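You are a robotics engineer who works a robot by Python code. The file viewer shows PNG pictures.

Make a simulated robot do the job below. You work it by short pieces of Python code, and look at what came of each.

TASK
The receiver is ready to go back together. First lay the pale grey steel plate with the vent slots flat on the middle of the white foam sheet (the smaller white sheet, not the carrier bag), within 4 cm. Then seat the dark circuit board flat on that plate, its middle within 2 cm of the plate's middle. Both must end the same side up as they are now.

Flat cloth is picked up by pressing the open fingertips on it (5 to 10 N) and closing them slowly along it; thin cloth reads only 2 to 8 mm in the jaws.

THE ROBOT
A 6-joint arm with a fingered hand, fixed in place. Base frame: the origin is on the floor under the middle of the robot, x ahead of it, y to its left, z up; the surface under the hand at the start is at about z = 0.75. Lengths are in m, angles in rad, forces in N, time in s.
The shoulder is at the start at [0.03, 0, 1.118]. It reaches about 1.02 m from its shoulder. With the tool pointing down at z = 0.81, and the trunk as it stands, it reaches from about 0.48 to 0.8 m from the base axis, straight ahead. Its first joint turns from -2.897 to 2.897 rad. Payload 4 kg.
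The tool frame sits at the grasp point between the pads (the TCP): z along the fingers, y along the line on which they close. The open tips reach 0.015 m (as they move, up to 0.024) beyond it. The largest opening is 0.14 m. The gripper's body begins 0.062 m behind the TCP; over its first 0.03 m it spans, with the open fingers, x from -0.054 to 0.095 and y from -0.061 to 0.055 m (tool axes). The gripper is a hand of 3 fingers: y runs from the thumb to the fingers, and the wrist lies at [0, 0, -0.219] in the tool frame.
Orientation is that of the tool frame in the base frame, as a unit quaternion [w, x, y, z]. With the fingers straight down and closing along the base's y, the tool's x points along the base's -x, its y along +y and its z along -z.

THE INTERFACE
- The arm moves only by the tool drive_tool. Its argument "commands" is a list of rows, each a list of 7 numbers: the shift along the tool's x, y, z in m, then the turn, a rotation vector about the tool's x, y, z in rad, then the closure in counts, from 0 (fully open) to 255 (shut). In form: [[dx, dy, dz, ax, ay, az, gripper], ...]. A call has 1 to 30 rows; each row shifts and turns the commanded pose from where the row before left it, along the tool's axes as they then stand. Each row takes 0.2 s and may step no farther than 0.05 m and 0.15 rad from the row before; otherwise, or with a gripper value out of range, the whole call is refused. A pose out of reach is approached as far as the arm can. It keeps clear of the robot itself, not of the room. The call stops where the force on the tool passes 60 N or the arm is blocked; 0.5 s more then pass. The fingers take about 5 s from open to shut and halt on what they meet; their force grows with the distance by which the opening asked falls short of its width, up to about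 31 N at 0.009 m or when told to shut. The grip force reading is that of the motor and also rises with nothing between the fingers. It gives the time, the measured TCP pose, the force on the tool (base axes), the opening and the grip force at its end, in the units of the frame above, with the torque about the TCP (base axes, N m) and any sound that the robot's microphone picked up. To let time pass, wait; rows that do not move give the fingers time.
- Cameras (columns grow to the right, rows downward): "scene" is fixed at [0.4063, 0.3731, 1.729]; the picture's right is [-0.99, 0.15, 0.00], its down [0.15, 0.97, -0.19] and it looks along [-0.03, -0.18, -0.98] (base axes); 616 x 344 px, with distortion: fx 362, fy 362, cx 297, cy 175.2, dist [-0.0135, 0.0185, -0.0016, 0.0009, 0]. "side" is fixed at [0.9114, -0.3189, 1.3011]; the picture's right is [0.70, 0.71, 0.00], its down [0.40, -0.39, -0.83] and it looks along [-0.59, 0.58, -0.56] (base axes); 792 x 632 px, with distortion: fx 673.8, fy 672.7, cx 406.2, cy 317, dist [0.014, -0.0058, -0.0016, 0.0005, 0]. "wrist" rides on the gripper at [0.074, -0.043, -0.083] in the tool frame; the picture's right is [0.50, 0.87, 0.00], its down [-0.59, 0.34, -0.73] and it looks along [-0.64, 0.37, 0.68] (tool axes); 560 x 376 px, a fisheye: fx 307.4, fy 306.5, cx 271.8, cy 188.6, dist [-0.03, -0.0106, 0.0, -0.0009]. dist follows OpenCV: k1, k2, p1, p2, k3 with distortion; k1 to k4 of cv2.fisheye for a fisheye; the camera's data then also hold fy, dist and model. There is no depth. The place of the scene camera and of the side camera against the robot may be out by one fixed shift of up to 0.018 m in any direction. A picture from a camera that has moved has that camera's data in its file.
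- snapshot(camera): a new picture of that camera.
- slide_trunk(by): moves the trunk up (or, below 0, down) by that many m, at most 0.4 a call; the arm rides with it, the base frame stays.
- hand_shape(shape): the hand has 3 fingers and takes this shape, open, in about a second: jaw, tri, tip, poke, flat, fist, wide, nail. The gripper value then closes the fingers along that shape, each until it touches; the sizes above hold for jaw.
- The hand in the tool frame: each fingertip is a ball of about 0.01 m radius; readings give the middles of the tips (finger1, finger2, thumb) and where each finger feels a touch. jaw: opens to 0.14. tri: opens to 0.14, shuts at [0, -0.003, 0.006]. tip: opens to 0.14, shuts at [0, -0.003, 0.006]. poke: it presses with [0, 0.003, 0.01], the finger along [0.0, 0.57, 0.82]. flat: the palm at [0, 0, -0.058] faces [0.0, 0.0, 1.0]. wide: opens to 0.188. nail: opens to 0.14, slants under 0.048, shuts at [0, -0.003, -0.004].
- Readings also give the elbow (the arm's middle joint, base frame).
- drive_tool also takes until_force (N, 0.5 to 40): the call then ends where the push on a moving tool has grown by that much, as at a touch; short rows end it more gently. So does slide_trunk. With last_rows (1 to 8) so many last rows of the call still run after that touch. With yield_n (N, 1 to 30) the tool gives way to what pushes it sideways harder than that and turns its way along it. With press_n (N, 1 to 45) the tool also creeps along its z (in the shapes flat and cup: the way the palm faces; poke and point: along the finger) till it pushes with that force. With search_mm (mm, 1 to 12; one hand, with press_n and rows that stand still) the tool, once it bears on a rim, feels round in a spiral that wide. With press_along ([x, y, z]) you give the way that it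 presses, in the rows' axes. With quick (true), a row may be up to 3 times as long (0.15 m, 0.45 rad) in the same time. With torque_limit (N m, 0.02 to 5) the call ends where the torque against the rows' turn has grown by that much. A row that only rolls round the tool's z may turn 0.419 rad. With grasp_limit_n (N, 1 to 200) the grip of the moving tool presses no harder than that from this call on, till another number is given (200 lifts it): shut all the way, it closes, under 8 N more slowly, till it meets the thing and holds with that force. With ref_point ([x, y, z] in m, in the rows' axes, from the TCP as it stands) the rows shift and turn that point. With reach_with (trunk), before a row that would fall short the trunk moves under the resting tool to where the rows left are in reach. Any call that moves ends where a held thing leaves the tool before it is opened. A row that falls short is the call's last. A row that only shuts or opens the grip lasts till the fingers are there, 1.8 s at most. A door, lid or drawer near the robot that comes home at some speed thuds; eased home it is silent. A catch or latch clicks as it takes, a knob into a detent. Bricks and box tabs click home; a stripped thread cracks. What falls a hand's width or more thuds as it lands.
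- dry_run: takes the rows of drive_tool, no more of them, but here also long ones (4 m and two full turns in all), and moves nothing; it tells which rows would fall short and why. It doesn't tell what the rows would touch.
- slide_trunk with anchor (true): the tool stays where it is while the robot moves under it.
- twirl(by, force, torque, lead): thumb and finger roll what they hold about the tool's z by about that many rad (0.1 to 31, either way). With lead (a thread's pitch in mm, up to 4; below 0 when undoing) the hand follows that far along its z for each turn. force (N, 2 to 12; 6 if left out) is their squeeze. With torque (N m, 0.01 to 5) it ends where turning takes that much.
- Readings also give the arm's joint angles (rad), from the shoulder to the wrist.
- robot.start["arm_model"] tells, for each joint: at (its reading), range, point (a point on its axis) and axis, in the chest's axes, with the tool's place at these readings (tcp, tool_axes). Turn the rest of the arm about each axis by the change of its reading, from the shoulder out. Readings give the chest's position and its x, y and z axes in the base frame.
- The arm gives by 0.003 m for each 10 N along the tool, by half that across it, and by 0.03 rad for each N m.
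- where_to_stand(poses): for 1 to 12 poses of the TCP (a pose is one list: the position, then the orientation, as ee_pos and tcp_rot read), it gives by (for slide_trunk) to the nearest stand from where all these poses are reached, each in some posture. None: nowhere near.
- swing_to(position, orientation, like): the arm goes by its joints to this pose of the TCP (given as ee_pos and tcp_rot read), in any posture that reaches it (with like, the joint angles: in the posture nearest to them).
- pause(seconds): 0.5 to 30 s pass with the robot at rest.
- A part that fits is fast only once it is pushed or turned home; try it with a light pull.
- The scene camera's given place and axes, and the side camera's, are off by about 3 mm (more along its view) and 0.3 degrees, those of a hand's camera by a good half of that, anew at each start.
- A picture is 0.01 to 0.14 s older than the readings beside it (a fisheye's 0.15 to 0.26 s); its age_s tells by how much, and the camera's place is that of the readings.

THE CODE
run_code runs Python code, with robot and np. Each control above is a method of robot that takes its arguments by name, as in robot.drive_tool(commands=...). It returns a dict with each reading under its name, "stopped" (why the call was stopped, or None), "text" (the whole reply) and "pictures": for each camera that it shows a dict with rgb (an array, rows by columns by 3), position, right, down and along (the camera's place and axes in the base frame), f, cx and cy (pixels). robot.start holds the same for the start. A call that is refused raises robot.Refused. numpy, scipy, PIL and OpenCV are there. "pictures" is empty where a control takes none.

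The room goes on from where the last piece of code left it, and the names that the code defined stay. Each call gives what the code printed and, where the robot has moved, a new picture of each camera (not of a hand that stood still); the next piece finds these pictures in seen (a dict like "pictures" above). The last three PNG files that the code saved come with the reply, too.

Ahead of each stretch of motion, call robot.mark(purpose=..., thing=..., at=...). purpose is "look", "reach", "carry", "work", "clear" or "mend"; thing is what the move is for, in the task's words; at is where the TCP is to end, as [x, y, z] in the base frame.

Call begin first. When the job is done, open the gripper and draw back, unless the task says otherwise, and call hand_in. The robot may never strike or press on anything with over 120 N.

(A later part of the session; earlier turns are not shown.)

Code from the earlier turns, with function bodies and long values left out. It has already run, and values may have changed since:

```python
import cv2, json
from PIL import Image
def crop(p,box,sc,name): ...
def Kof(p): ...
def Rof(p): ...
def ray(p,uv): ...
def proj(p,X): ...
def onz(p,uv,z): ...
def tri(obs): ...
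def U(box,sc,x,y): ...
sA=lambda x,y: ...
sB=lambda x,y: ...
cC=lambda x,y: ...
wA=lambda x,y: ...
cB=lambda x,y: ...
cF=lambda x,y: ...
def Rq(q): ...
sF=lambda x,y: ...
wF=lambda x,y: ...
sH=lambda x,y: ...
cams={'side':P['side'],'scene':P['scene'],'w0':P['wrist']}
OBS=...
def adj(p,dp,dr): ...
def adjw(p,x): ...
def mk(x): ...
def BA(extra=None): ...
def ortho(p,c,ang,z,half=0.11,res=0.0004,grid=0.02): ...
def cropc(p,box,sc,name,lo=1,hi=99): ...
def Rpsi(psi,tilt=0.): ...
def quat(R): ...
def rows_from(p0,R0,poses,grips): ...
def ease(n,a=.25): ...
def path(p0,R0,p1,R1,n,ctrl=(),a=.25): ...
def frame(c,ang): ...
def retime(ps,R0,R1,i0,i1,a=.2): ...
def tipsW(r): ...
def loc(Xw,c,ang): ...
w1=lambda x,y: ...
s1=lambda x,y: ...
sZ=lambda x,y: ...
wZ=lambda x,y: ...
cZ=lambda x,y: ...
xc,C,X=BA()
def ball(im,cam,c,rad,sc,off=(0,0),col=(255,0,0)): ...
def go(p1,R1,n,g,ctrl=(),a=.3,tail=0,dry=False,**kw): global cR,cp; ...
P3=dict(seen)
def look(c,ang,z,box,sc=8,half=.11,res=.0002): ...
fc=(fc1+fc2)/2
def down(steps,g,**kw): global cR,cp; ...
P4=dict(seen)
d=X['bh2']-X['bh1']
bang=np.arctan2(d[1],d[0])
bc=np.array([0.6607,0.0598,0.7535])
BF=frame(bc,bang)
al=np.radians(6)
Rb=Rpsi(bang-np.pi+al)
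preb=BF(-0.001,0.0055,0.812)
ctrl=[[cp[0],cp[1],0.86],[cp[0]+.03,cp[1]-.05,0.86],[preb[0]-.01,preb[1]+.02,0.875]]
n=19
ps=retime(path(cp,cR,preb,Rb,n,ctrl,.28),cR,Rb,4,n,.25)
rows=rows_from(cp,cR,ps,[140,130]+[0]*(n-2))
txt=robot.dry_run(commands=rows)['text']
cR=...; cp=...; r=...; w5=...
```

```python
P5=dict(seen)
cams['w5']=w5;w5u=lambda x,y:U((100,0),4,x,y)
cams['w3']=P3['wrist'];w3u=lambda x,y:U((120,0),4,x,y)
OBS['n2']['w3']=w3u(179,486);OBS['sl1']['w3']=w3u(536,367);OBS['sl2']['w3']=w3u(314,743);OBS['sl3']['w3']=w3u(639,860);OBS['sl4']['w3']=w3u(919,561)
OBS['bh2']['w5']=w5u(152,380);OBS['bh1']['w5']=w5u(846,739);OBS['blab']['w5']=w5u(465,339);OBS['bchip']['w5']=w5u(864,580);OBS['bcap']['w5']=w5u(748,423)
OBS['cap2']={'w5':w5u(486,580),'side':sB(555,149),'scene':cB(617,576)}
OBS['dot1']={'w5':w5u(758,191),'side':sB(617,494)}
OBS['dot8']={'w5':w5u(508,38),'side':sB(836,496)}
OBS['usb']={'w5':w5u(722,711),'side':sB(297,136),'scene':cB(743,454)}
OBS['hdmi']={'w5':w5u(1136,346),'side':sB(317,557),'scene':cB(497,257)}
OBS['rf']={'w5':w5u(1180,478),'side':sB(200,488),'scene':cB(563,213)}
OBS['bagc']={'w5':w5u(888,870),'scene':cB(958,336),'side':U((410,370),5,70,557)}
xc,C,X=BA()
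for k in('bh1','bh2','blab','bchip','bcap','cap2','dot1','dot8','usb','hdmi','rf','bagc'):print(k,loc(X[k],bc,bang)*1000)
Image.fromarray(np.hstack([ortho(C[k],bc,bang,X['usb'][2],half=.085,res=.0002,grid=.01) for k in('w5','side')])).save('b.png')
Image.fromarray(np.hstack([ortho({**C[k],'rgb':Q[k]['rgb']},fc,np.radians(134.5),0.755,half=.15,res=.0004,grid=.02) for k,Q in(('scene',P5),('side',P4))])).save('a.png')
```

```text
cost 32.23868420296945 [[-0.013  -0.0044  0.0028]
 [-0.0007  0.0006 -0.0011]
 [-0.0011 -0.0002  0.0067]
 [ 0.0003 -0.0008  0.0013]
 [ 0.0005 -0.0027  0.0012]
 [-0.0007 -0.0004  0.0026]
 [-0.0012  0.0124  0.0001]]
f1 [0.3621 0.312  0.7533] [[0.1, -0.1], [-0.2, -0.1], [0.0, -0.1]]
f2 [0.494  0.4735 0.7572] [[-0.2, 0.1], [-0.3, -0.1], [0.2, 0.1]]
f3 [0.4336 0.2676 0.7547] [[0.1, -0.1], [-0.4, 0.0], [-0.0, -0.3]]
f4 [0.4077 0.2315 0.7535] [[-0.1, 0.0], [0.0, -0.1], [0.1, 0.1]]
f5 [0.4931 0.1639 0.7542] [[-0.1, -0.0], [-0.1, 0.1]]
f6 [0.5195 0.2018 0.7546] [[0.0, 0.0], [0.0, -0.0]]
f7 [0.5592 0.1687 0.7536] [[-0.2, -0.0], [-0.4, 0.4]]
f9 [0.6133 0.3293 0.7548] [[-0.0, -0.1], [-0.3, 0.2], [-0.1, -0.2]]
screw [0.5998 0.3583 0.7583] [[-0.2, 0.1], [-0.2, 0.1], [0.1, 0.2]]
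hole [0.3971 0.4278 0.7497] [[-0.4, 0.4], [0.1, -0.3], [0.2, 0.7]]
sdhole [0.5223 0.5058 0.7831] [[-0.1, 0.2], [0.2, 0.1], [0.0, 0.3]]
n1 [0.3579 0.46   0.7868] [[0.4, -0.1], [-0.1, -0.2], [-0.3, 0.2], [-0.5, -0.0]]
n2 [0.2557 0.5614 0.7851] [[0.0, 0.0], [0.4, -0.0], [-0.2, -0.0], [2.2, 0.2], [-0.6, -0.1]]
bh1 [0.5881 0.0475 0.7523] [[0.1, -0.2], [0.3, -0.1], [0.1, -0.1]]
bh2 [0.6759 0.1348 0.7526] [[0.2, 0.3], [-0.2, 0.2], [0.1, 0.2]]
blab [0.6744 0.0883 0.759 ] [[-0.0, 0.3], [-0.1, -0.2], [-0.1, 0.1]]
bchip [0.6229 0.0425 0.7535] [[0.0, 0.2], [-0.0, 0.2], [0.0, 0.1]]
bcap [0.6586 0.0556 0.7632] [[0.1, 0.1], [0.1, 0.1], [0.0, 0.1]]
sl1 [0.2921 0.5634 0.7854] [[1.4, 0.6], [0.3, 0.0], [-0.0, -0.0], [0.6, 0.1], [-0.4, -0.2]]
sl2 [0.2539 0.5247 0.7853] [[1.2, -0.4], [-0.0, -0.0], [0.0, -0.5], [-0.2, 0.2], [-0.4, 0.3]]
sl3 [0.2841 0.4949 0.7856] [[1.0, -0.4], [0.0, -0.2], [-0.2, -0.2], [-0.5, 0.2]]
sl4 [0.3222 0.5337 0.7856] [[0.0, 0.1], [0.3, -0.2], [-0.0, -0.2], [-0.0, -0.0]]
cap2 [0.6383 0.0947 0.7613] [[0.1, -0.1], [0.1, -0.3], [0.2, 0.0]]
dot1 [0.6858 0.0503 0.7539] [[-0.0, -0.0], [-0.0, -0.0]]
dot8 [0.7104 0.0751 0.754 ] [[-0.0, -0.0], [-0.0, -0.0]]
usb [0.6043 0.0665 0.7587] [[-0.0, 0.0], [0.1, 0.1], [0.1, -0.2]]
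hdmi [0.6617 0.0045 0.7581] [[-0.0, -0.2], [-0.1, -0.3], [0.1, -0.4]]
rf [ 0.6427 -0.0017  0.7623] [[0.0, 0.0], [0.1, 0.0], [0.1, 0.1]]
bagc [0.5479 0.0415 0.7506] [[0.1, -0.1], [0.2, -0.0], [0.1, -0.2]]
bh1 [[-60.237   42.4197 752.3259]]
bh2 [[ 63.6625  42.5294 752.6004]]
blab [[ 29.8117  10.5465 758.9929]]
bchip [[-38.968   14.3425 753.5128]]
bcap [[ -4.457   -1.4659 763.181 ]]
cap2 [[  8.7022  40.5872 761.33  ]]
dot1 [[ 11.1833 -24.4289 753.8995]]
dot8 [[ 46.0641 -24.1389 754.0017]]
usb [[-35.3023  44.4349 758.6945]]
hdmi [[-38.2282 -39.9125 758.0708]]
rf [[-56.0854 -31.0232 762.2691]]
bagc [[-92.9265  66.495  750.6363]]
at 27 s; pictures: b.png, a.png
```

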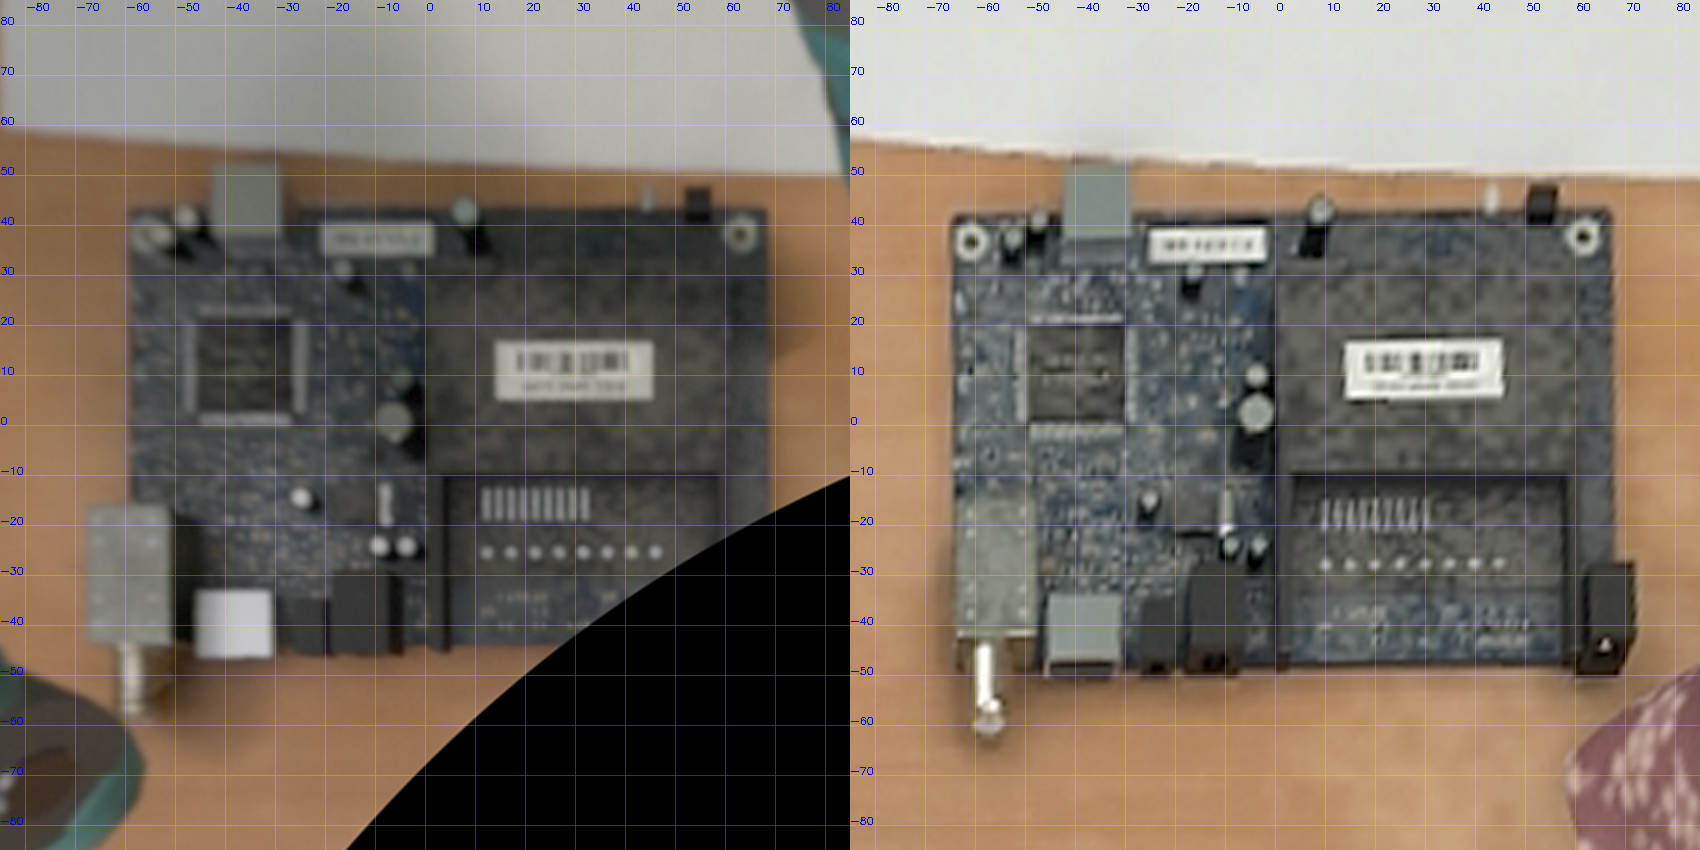

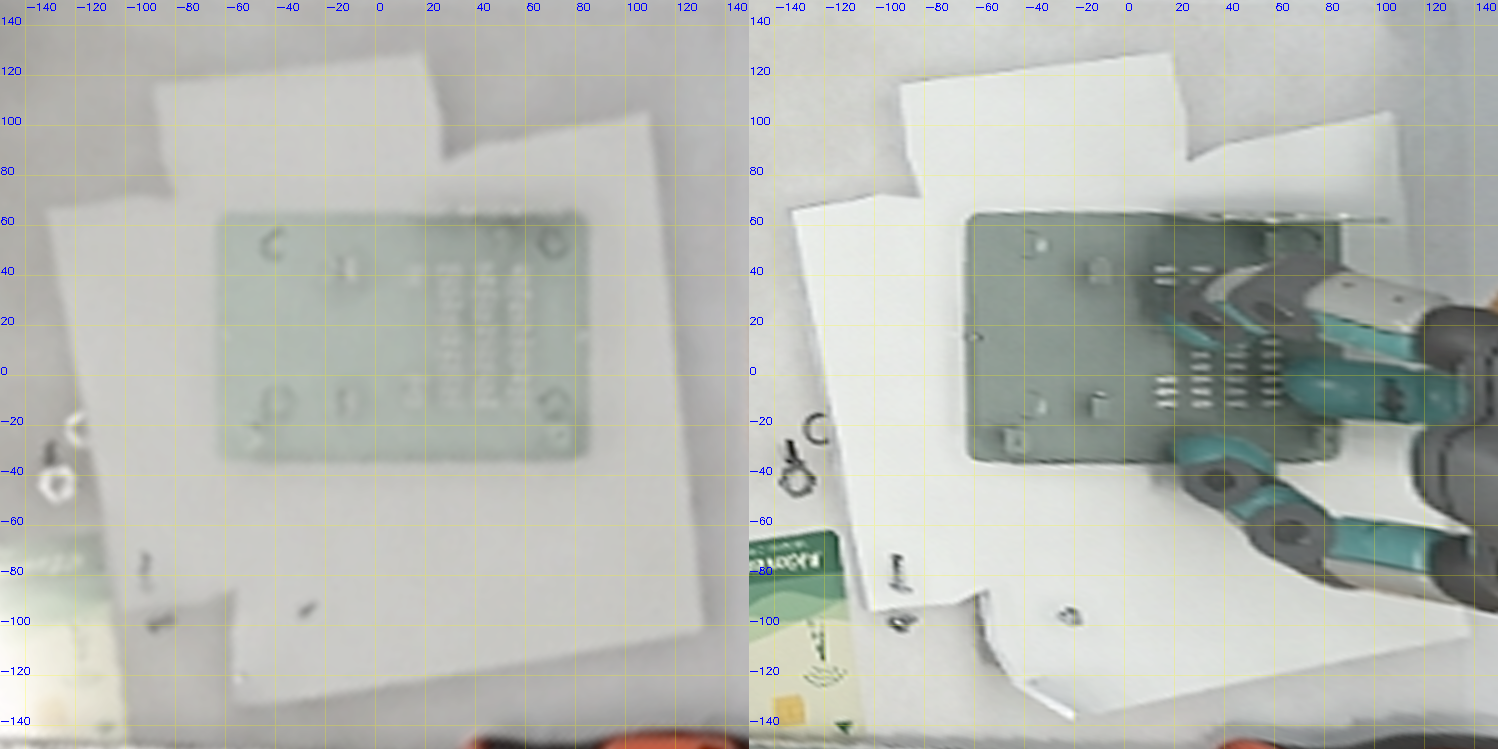

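```python
al=np.radians(15)
Rb=Rpsi(bang-np.pi+al,0.027)
Gb=BF(-0.0005,0.0091,0.776)
cp=np.array(r['ee_pos']);
robot.mark(purpose='reach',thing='dark circuit board',at=[float(Gb[0]),float(Gb[1]),0.766])
r=go(Gb,Rb,7,14,a=.35,tail=1)
print(loc(tipsW(r),bc,bang),loc(r['ee_pos'],bc,bang))
w,s=look(bc,bang,0.7587,(410,390,650,620),sc=5,half=.1,res=.00018)
im=cv2.resize(w['rgb'],None,fx=3,fy=3,interpolation=cv2.INTER_CUBIC);im=(255*(im/255.)**.6).astype(np.uint8)
for t in tipsW(r): ball(im,adjw(w,xc),t,.0095,3)
Image.fromarray(im).save('a.png')
```

```text
t: 28.3
ee_pos: [0.6534, 0.065, 0.7761]
tcp_rot: [-0.015, 0.965, -0.262, 0.004]
force: [0.3, -0.5, -0.5]
wrist_torque: [0.01, 0.03, 0.0]
gripper_width: 0.1317
grip_force: 0.0
shape: jaw
fingertips: [[0.0668, 0.0388, 0.0063], [-0.0665, 0.0373, 0.0062], [0.0002, -0.077, 0.0049]]
joint angles: [-0.094, 1.138, 0.0, 2.531, 0.026, 1.552, 2.194]
elbow: [0.3593, 0.0331, 1.2702]
joints allow a turn about the tool's z of: [0.698, -5.061]
trunk travel left (down, up): [-0.117, 0.473]
chest position: [0.0001, 0.0006, 1.1191]
chest axes: [[1.0, 0.0, -0.0004], [0.0, 1.0, -0.0001], [0.0004, 0.0001, 1.0]]
[[-0.0217 -0.0656  0.7686]
 [-0.0544  0.0636  0.7688]
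 [ 0.0731  0.0284  0.7736]] [[-0.0015  0.0088  0.7761]]
at 28 s; pictures: scene, wrist, side, b.png, c.png, a.png
```

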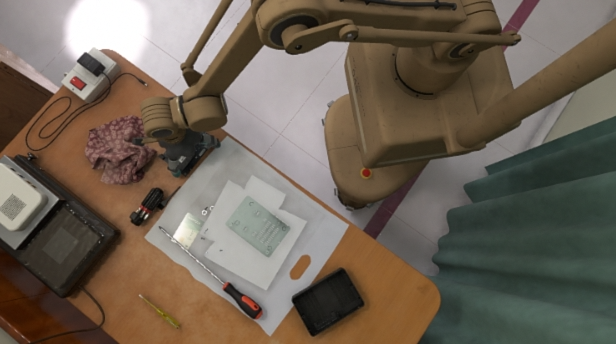

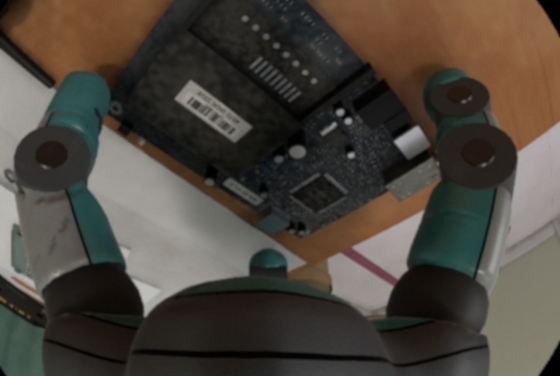

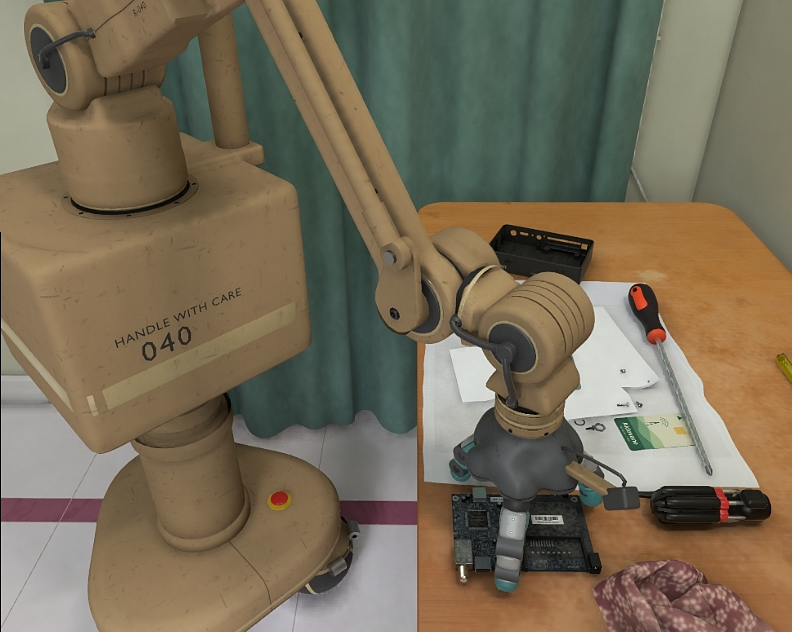

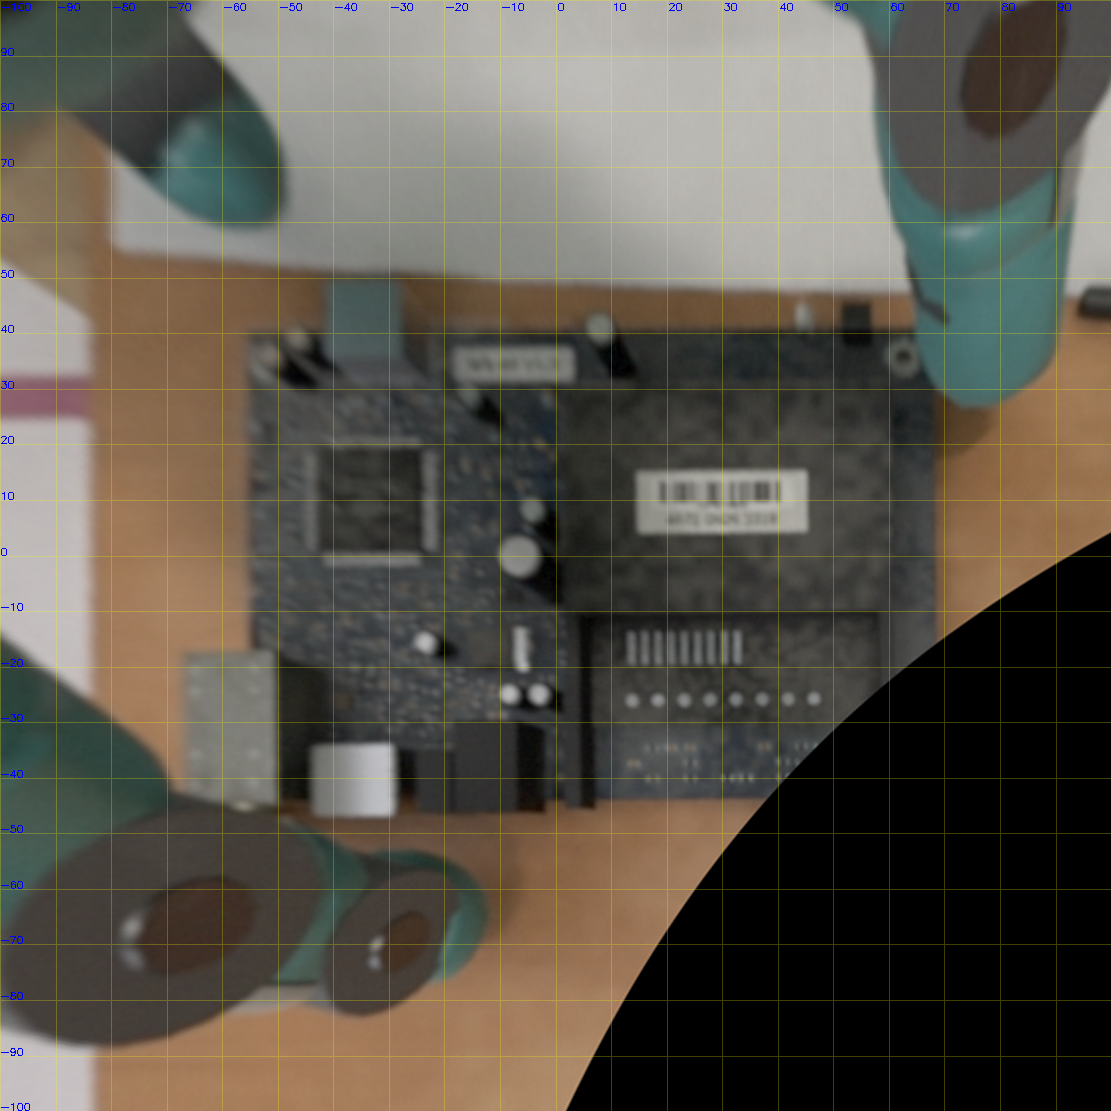

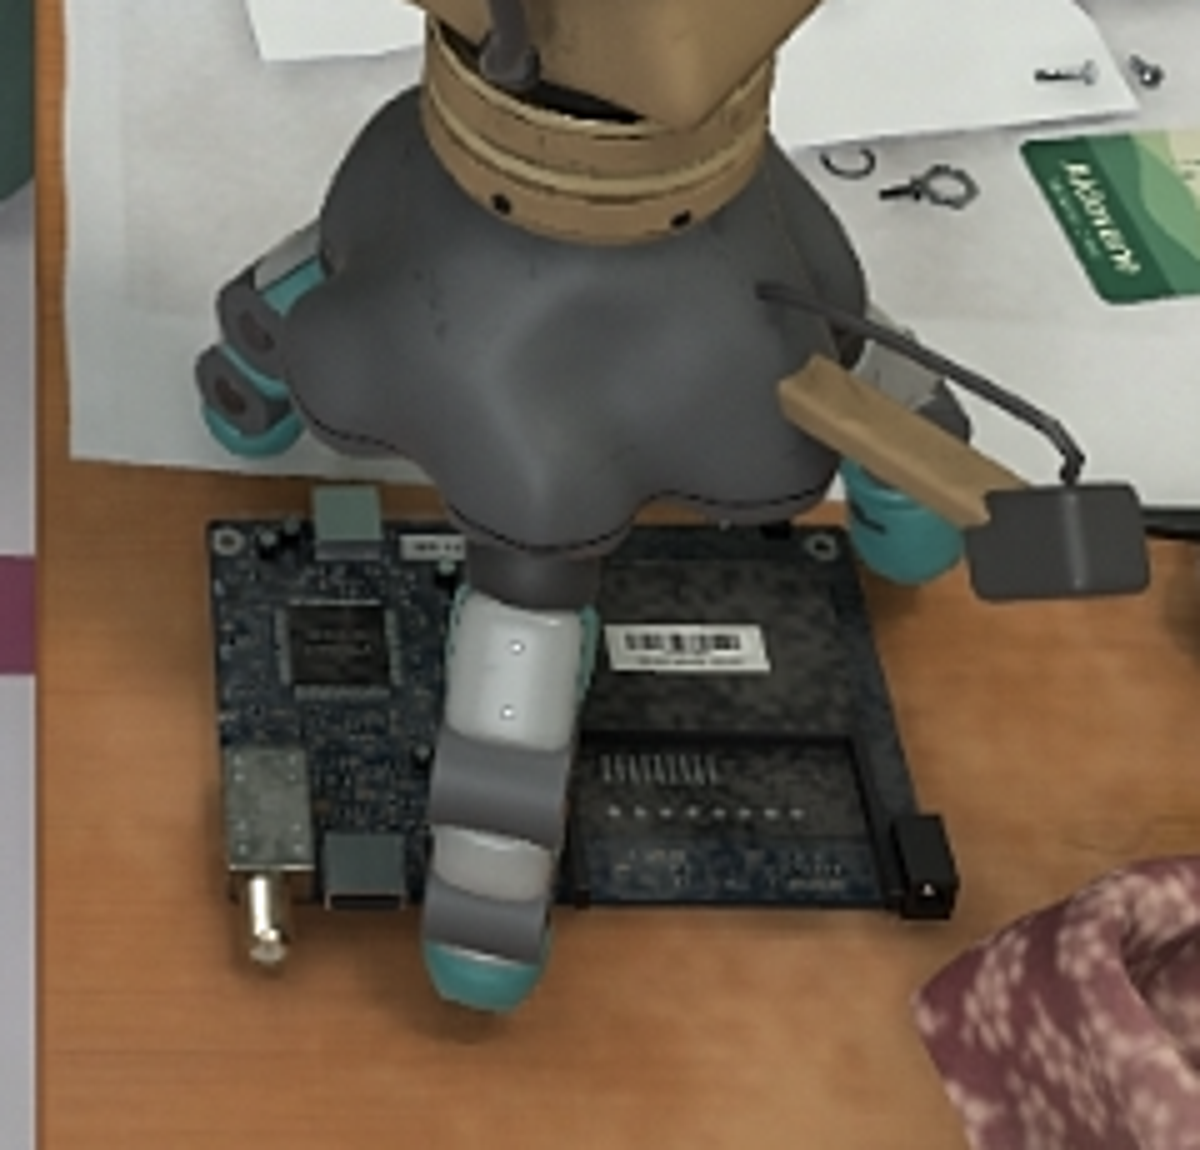

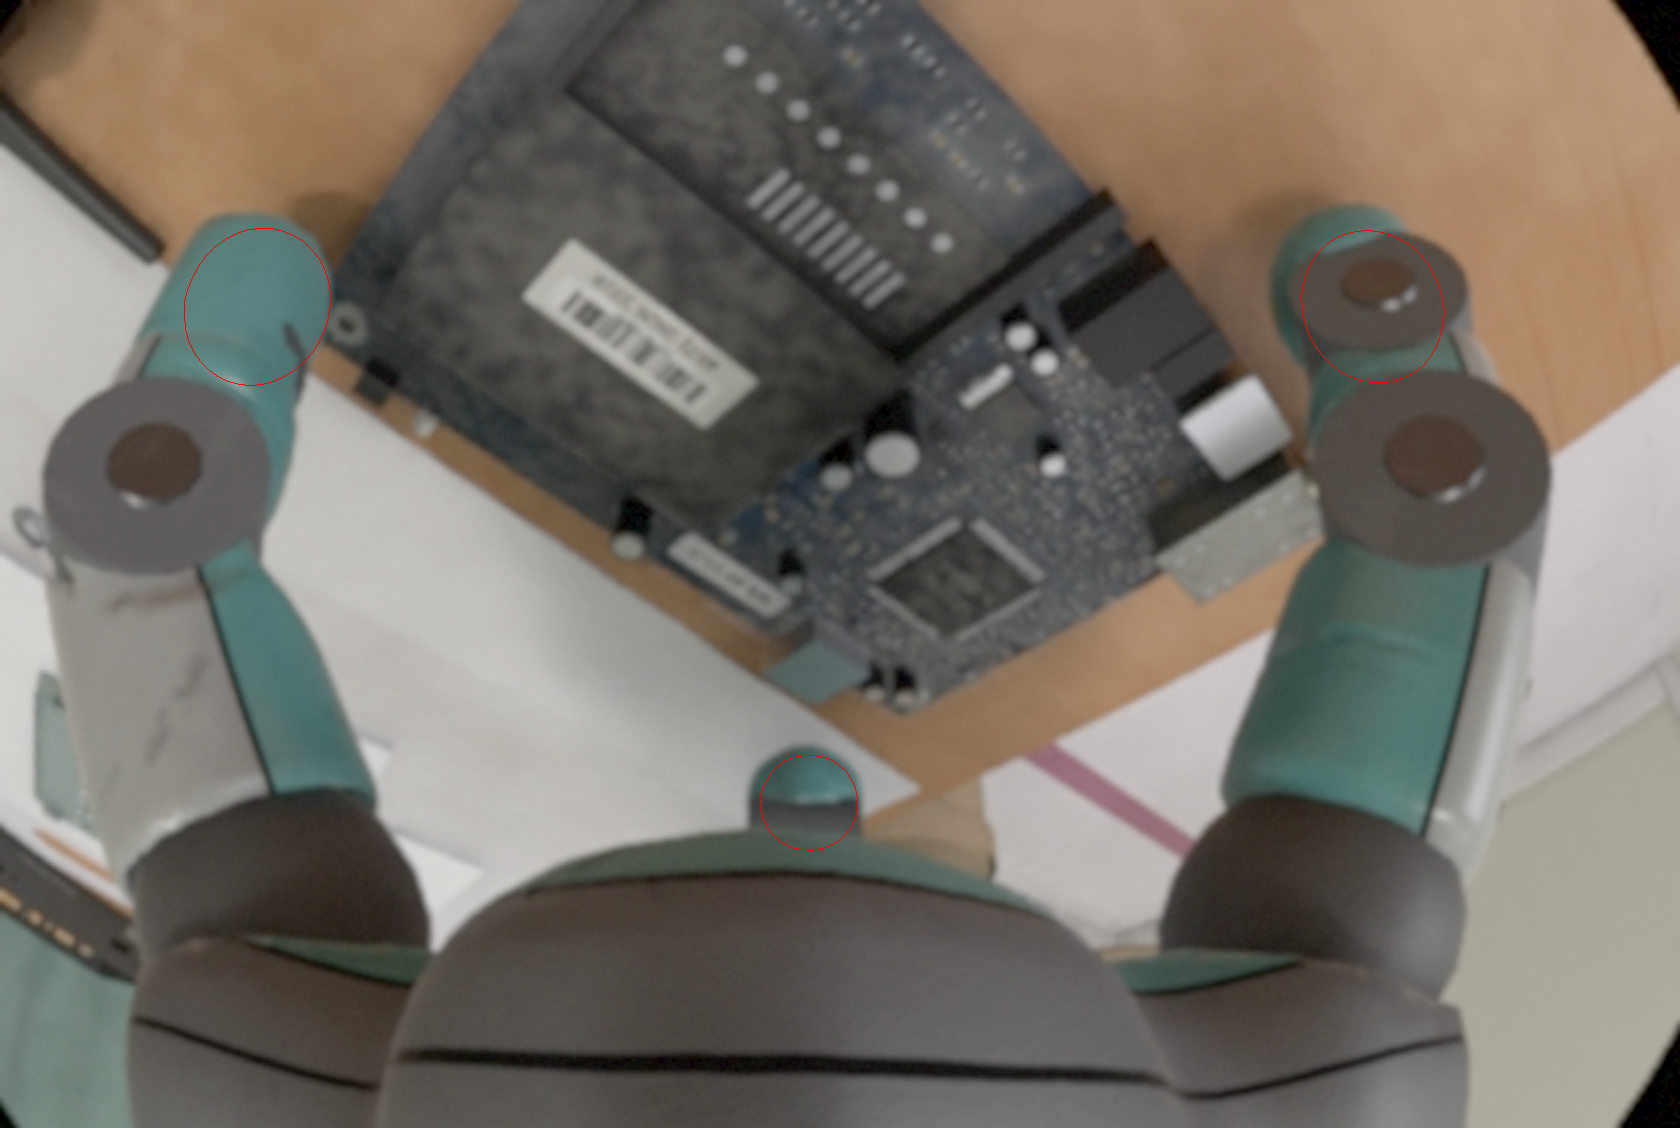

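```python
Rb=Rpsi(bang-np.pi+al,0.015)
p1=BF(-0.0010,0.0082,0.7695)
ps=path(cp,cR,p1,Rb,3,a=.1)+[(p1-[0,0,0.0008*(i+1)],Rb) for i in range(9)]
r=robot.drive_tool(commands=rows_from(cp,cR,ps,[14]*len(ps)),until_force=2.5);print(r['text'])
cp,cR=(np.array(r['ee_pos']),Rq(r['tcp_rot'])) if r['stopped'] else ps[-1]
print(loc(tipsW(r),bc,bang),loc(r['ee_pos'],bc,bang))
def wview(w,r):
    im=cv2.resize(w['rgb'],None,fx=3,fy=3,interpolation=cv2.INTER_CUBIC);im=(255*(im/255.)**.6).astype(np.uint8)
    for t in tipsW(r): ball(im,adjw(w,xc),t,.0095,3)
    Image.fromarray(im).save('a.png')
w,s=look(bc,bang,0.7587,(410,390,650,620),sc=5,half=.1,res=.00018);wview(w,r)
```

```text
t: 30.6
ee_pos: [0.6551, 0.0642, 0.7673]
tcp_rot: [-0.009, 0.965, -0.263, 0.003]
force: [-0.1, -0.9, 1.7]
wrist_torque: [0.0, 0.1, 0.0]
gripper_width: 0.1316
grip_force: 0.2
shape: jaw
fingertips: [[0.0668, 0.0388, 0.0063], [-0.0668, 0.0382, 0.006], [0.0002, -0.077, 0.0049]]
joint angles: [-0.096, 1.162, 0.0, 2.536, 0.017, 1.559, 2.196]
elbow: [0.3611, 0.032, 1.2629]
joints allow a turn about the tool's z of: [0.698, -5.061]
trunk travel left (down, up): [-0.117, 0.473]
chest position: [0.0, 0.0005, 1.1191]
chest axes: [[1.0, 0.0, -0.0002], [0.0, 1.0, -0.0001], [0.0002, 0.0001, 1.0]]
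stopped in row 9: the force on the tool changed by as much as was asked; the commanded pose now lies on the row's line, as far along as the tool got
[[-0.0213 -0.0674  0.7603]
 [-0.0547  0.062   0.7605]
 [ 0.0737  0.0265  0.7639]] [[-0.0009  0.0071  0.7673]]
at 31 s; pictures: scene, wrist, side, b.png, c.png, a.png
```

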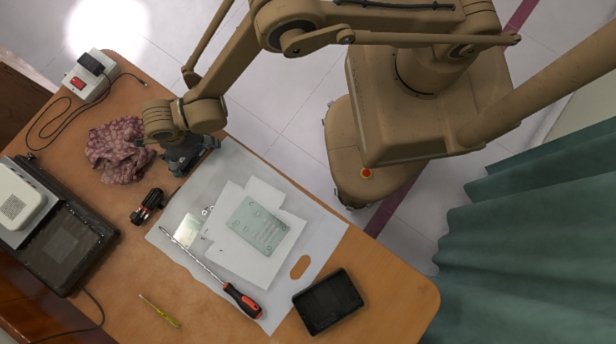

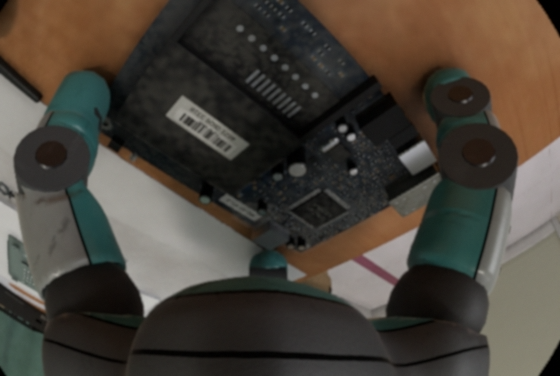

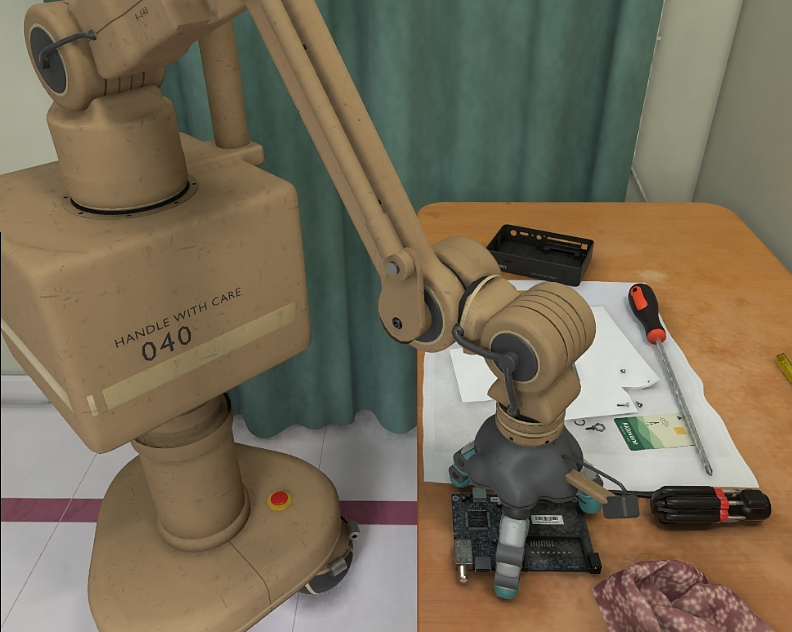

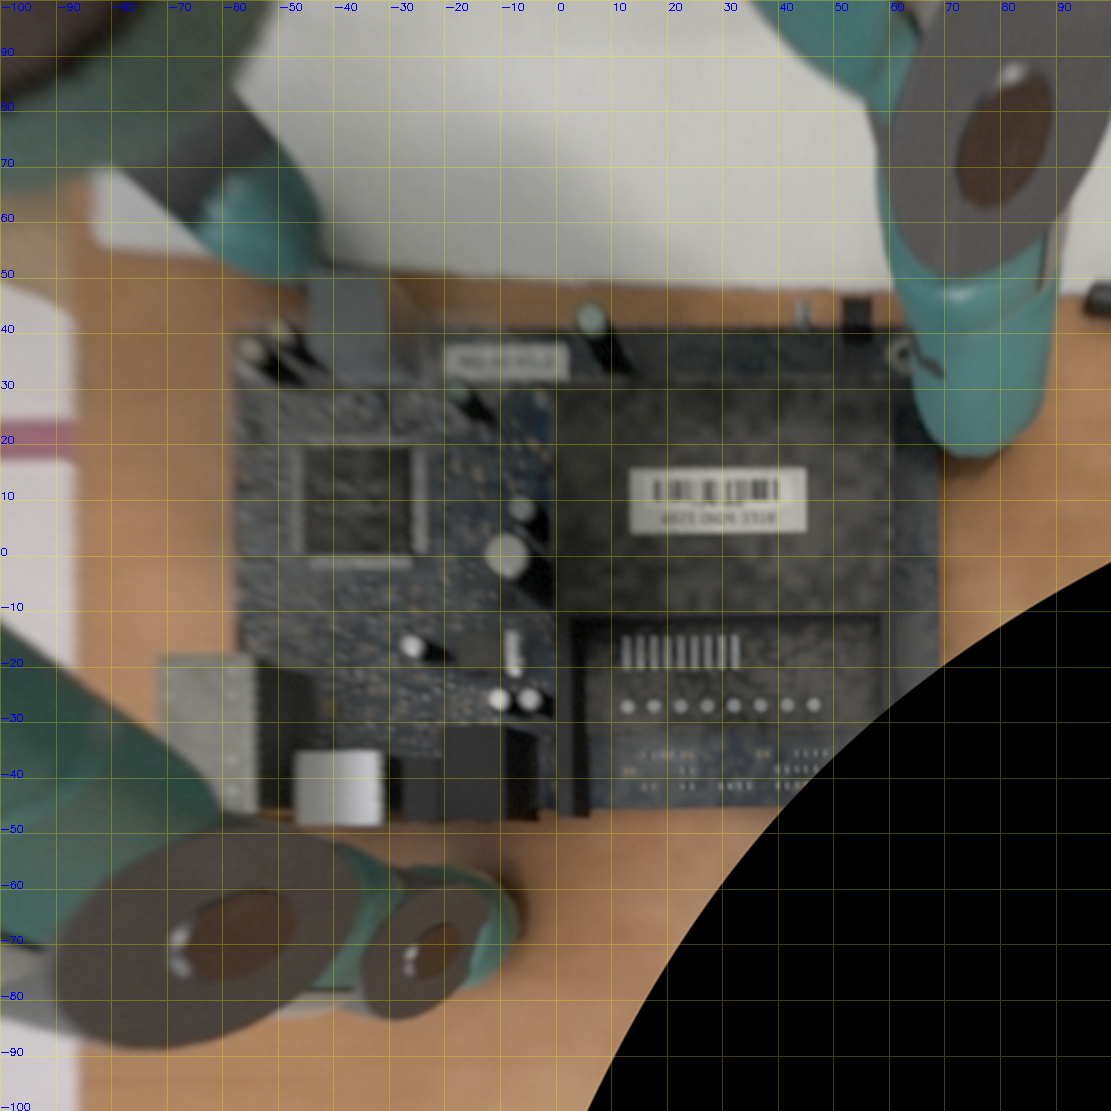

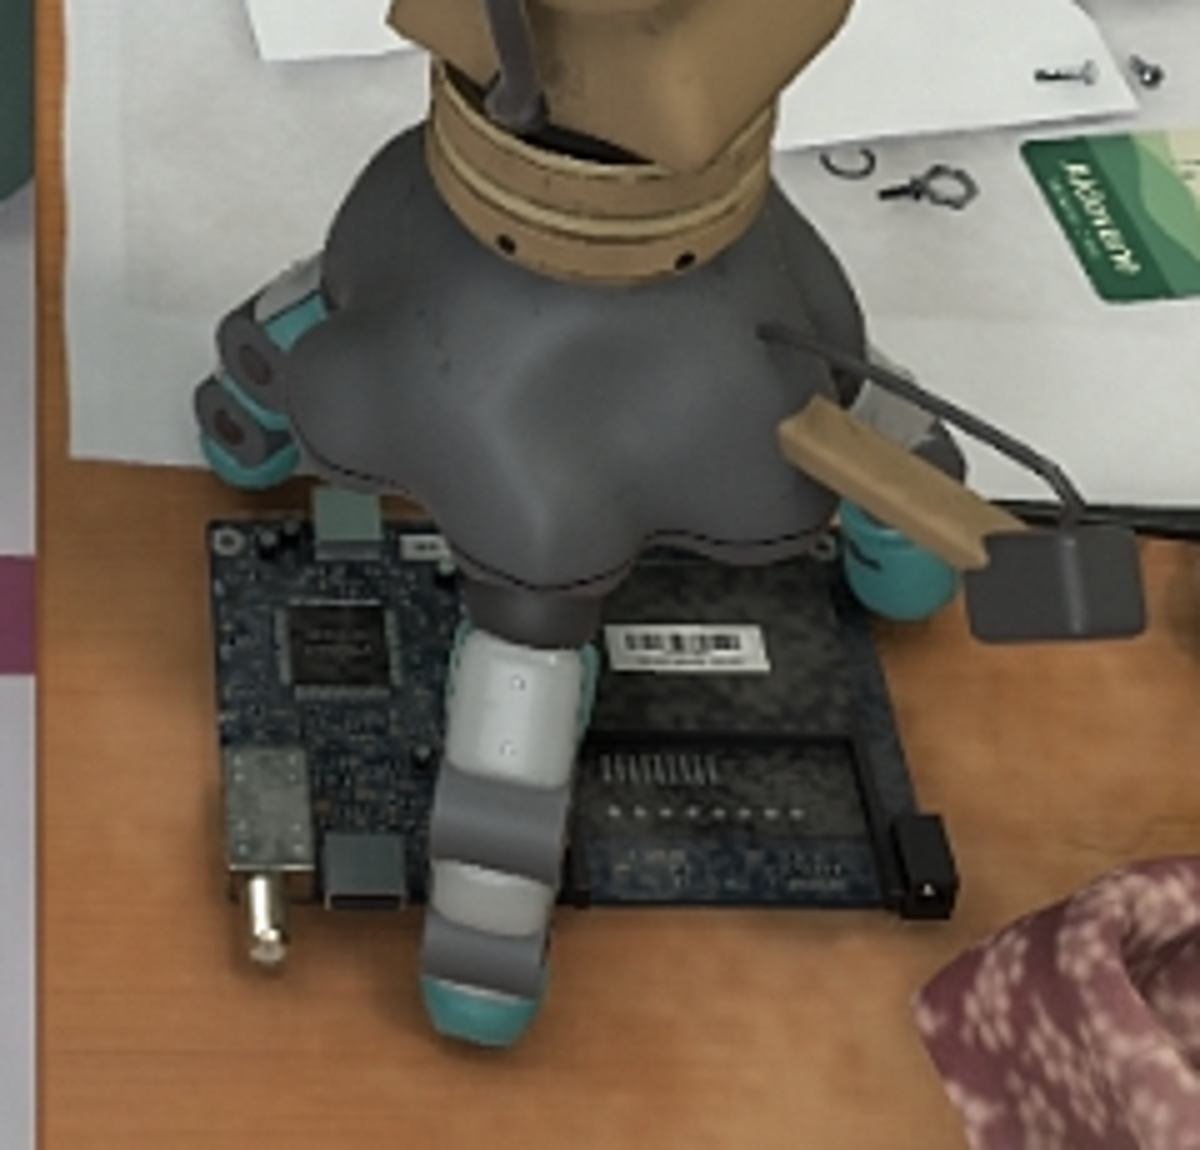

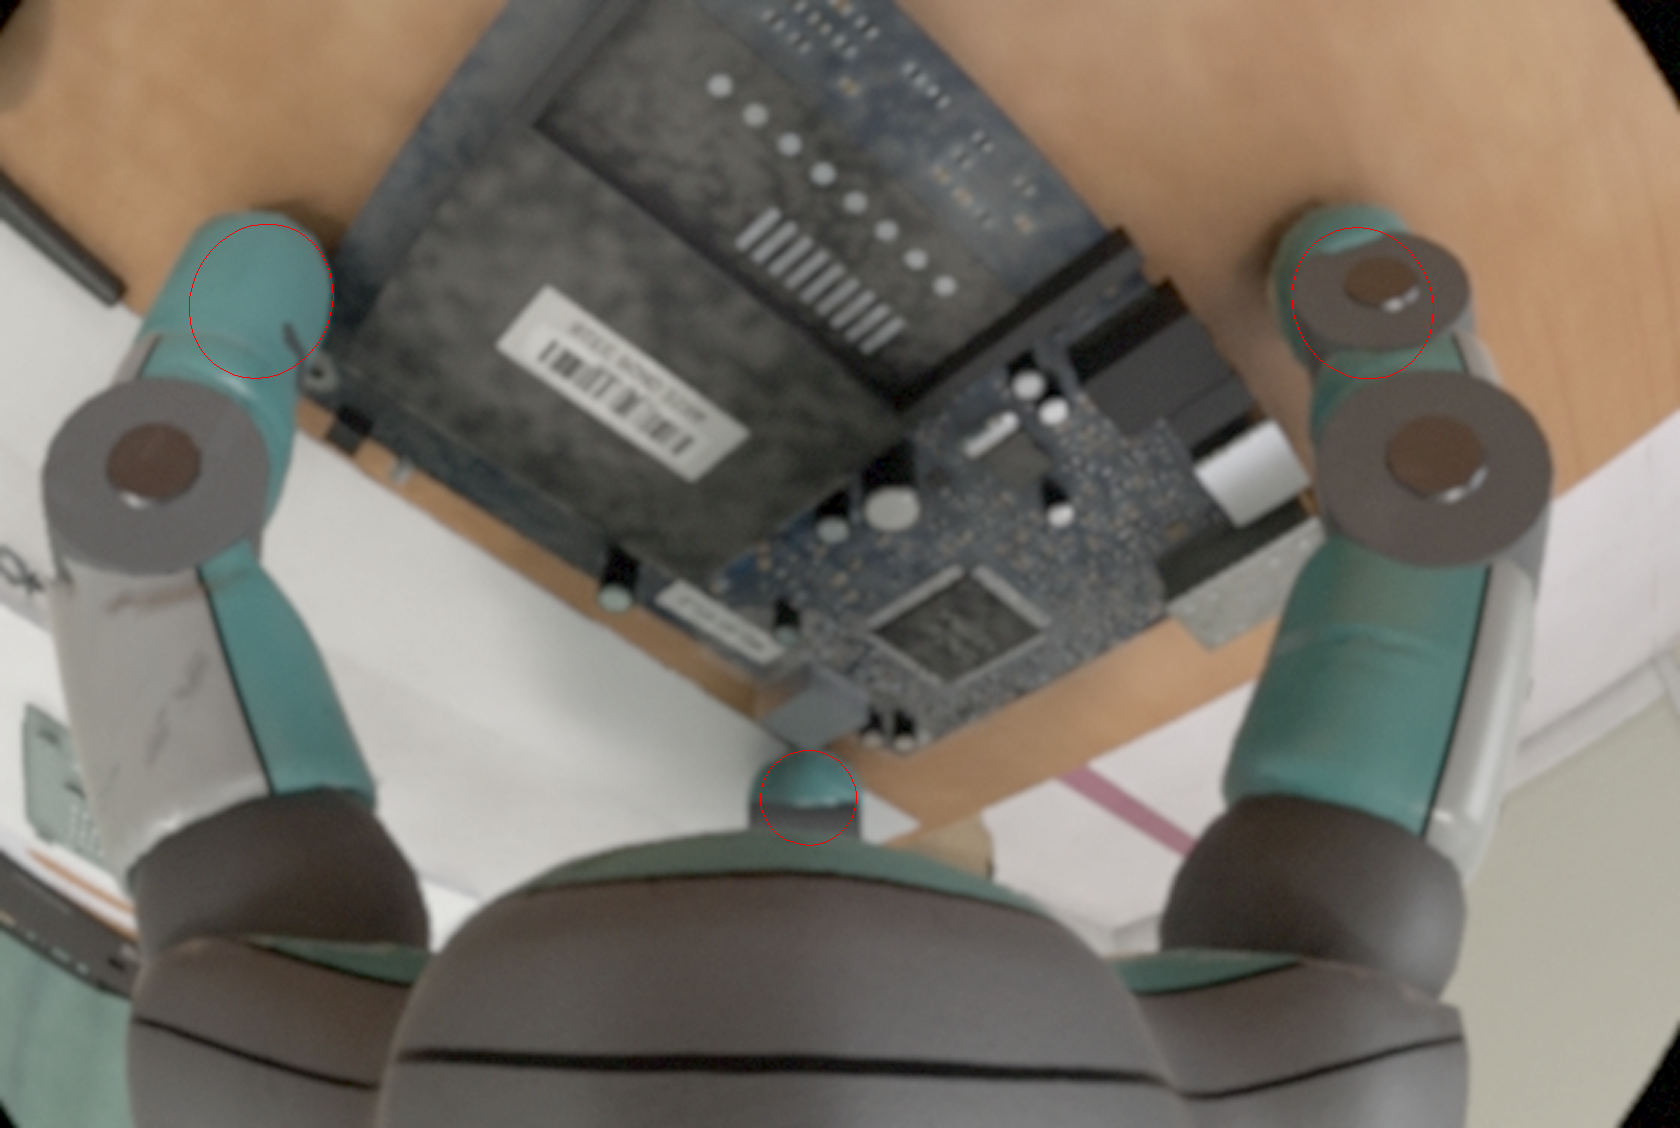

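```python
w6=w
r=robot.drive_tool(commands=[[0,0,0,0,0,0,255]]*3,grasp_limit_n=7);print(r['text'])
print(loc(tipsW(r),bc,bang),loc(r['ee_pos'],bc,bang))
def touches(r):
    if r.get('touch'):
        try:
            t=np.array(r['touch'],float);print('touch-centre mm',(t-np.array(r['fingertips']))*1000 if len(t)==3 else t)
        except Exception as e: print(r['touch'])
touches(r)
w,s=look(bc,bang,0.7587,(410,390,650,620),sc=5,half=.1,res=.00018);wview(w,r);w7=w;r7=r
```

```text
t: 32.6
ee_pos: [0.6541, 0.0644, 0.7687]
tcp_rot: [-0.009, 0.965, -0.263, 0.002]
force: [0.1, 0.3, 3.8]
mean force: [-0.22, 0.27, 2.34]
wrist_torque: [0.05, 0.11, -0.05]
gripper_width: 0.1053
grip_force: 7.4
shape: jaw
fingertips: [[0.0589, 0.0336, 0.0056], [-0.0576, 0.0335, 0.0052], [0.0002, -0.0599, 0.0071]]
touch: [[0.051, 0.0335, 0.0062], [-0.0489, 0.0342, 0.0087], [-0.0009, -0.0526, 0.0102]]
joint angles: [-0.096, 1.161, 0.0, 2.534, 0.017, 1.56, 2.197]
elbow: [0.3611, 0.032, 1.2629]
joints allow a turn about the tool's z of: [0.698, -5.061]
trunk travel left (down, up): [-0.117, 0.473]
chest position: [-0.0001, 0.0005, 1.1191]
chest axes: [[1.0, 0.0, -0.0001], [0.0, 1.0, -0.0001], [0.0001, 0.0001, 1.0]]
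[[-0.0189 -0.0576  0.7624]
 [-0.0484  0.0551  0.7629]
 [ 0.0567  0.023   0.7627]] [[-0.0014  0.0079  0.7687]]
touch-centre mm [[-7.9 -0.1  0.6]
 [ 8.7  0.7  3.5]
 [-1.1  7.3  3.1]]
at 33 s; pictures: scene, wrist, side, b.png, c.png, a.png
```

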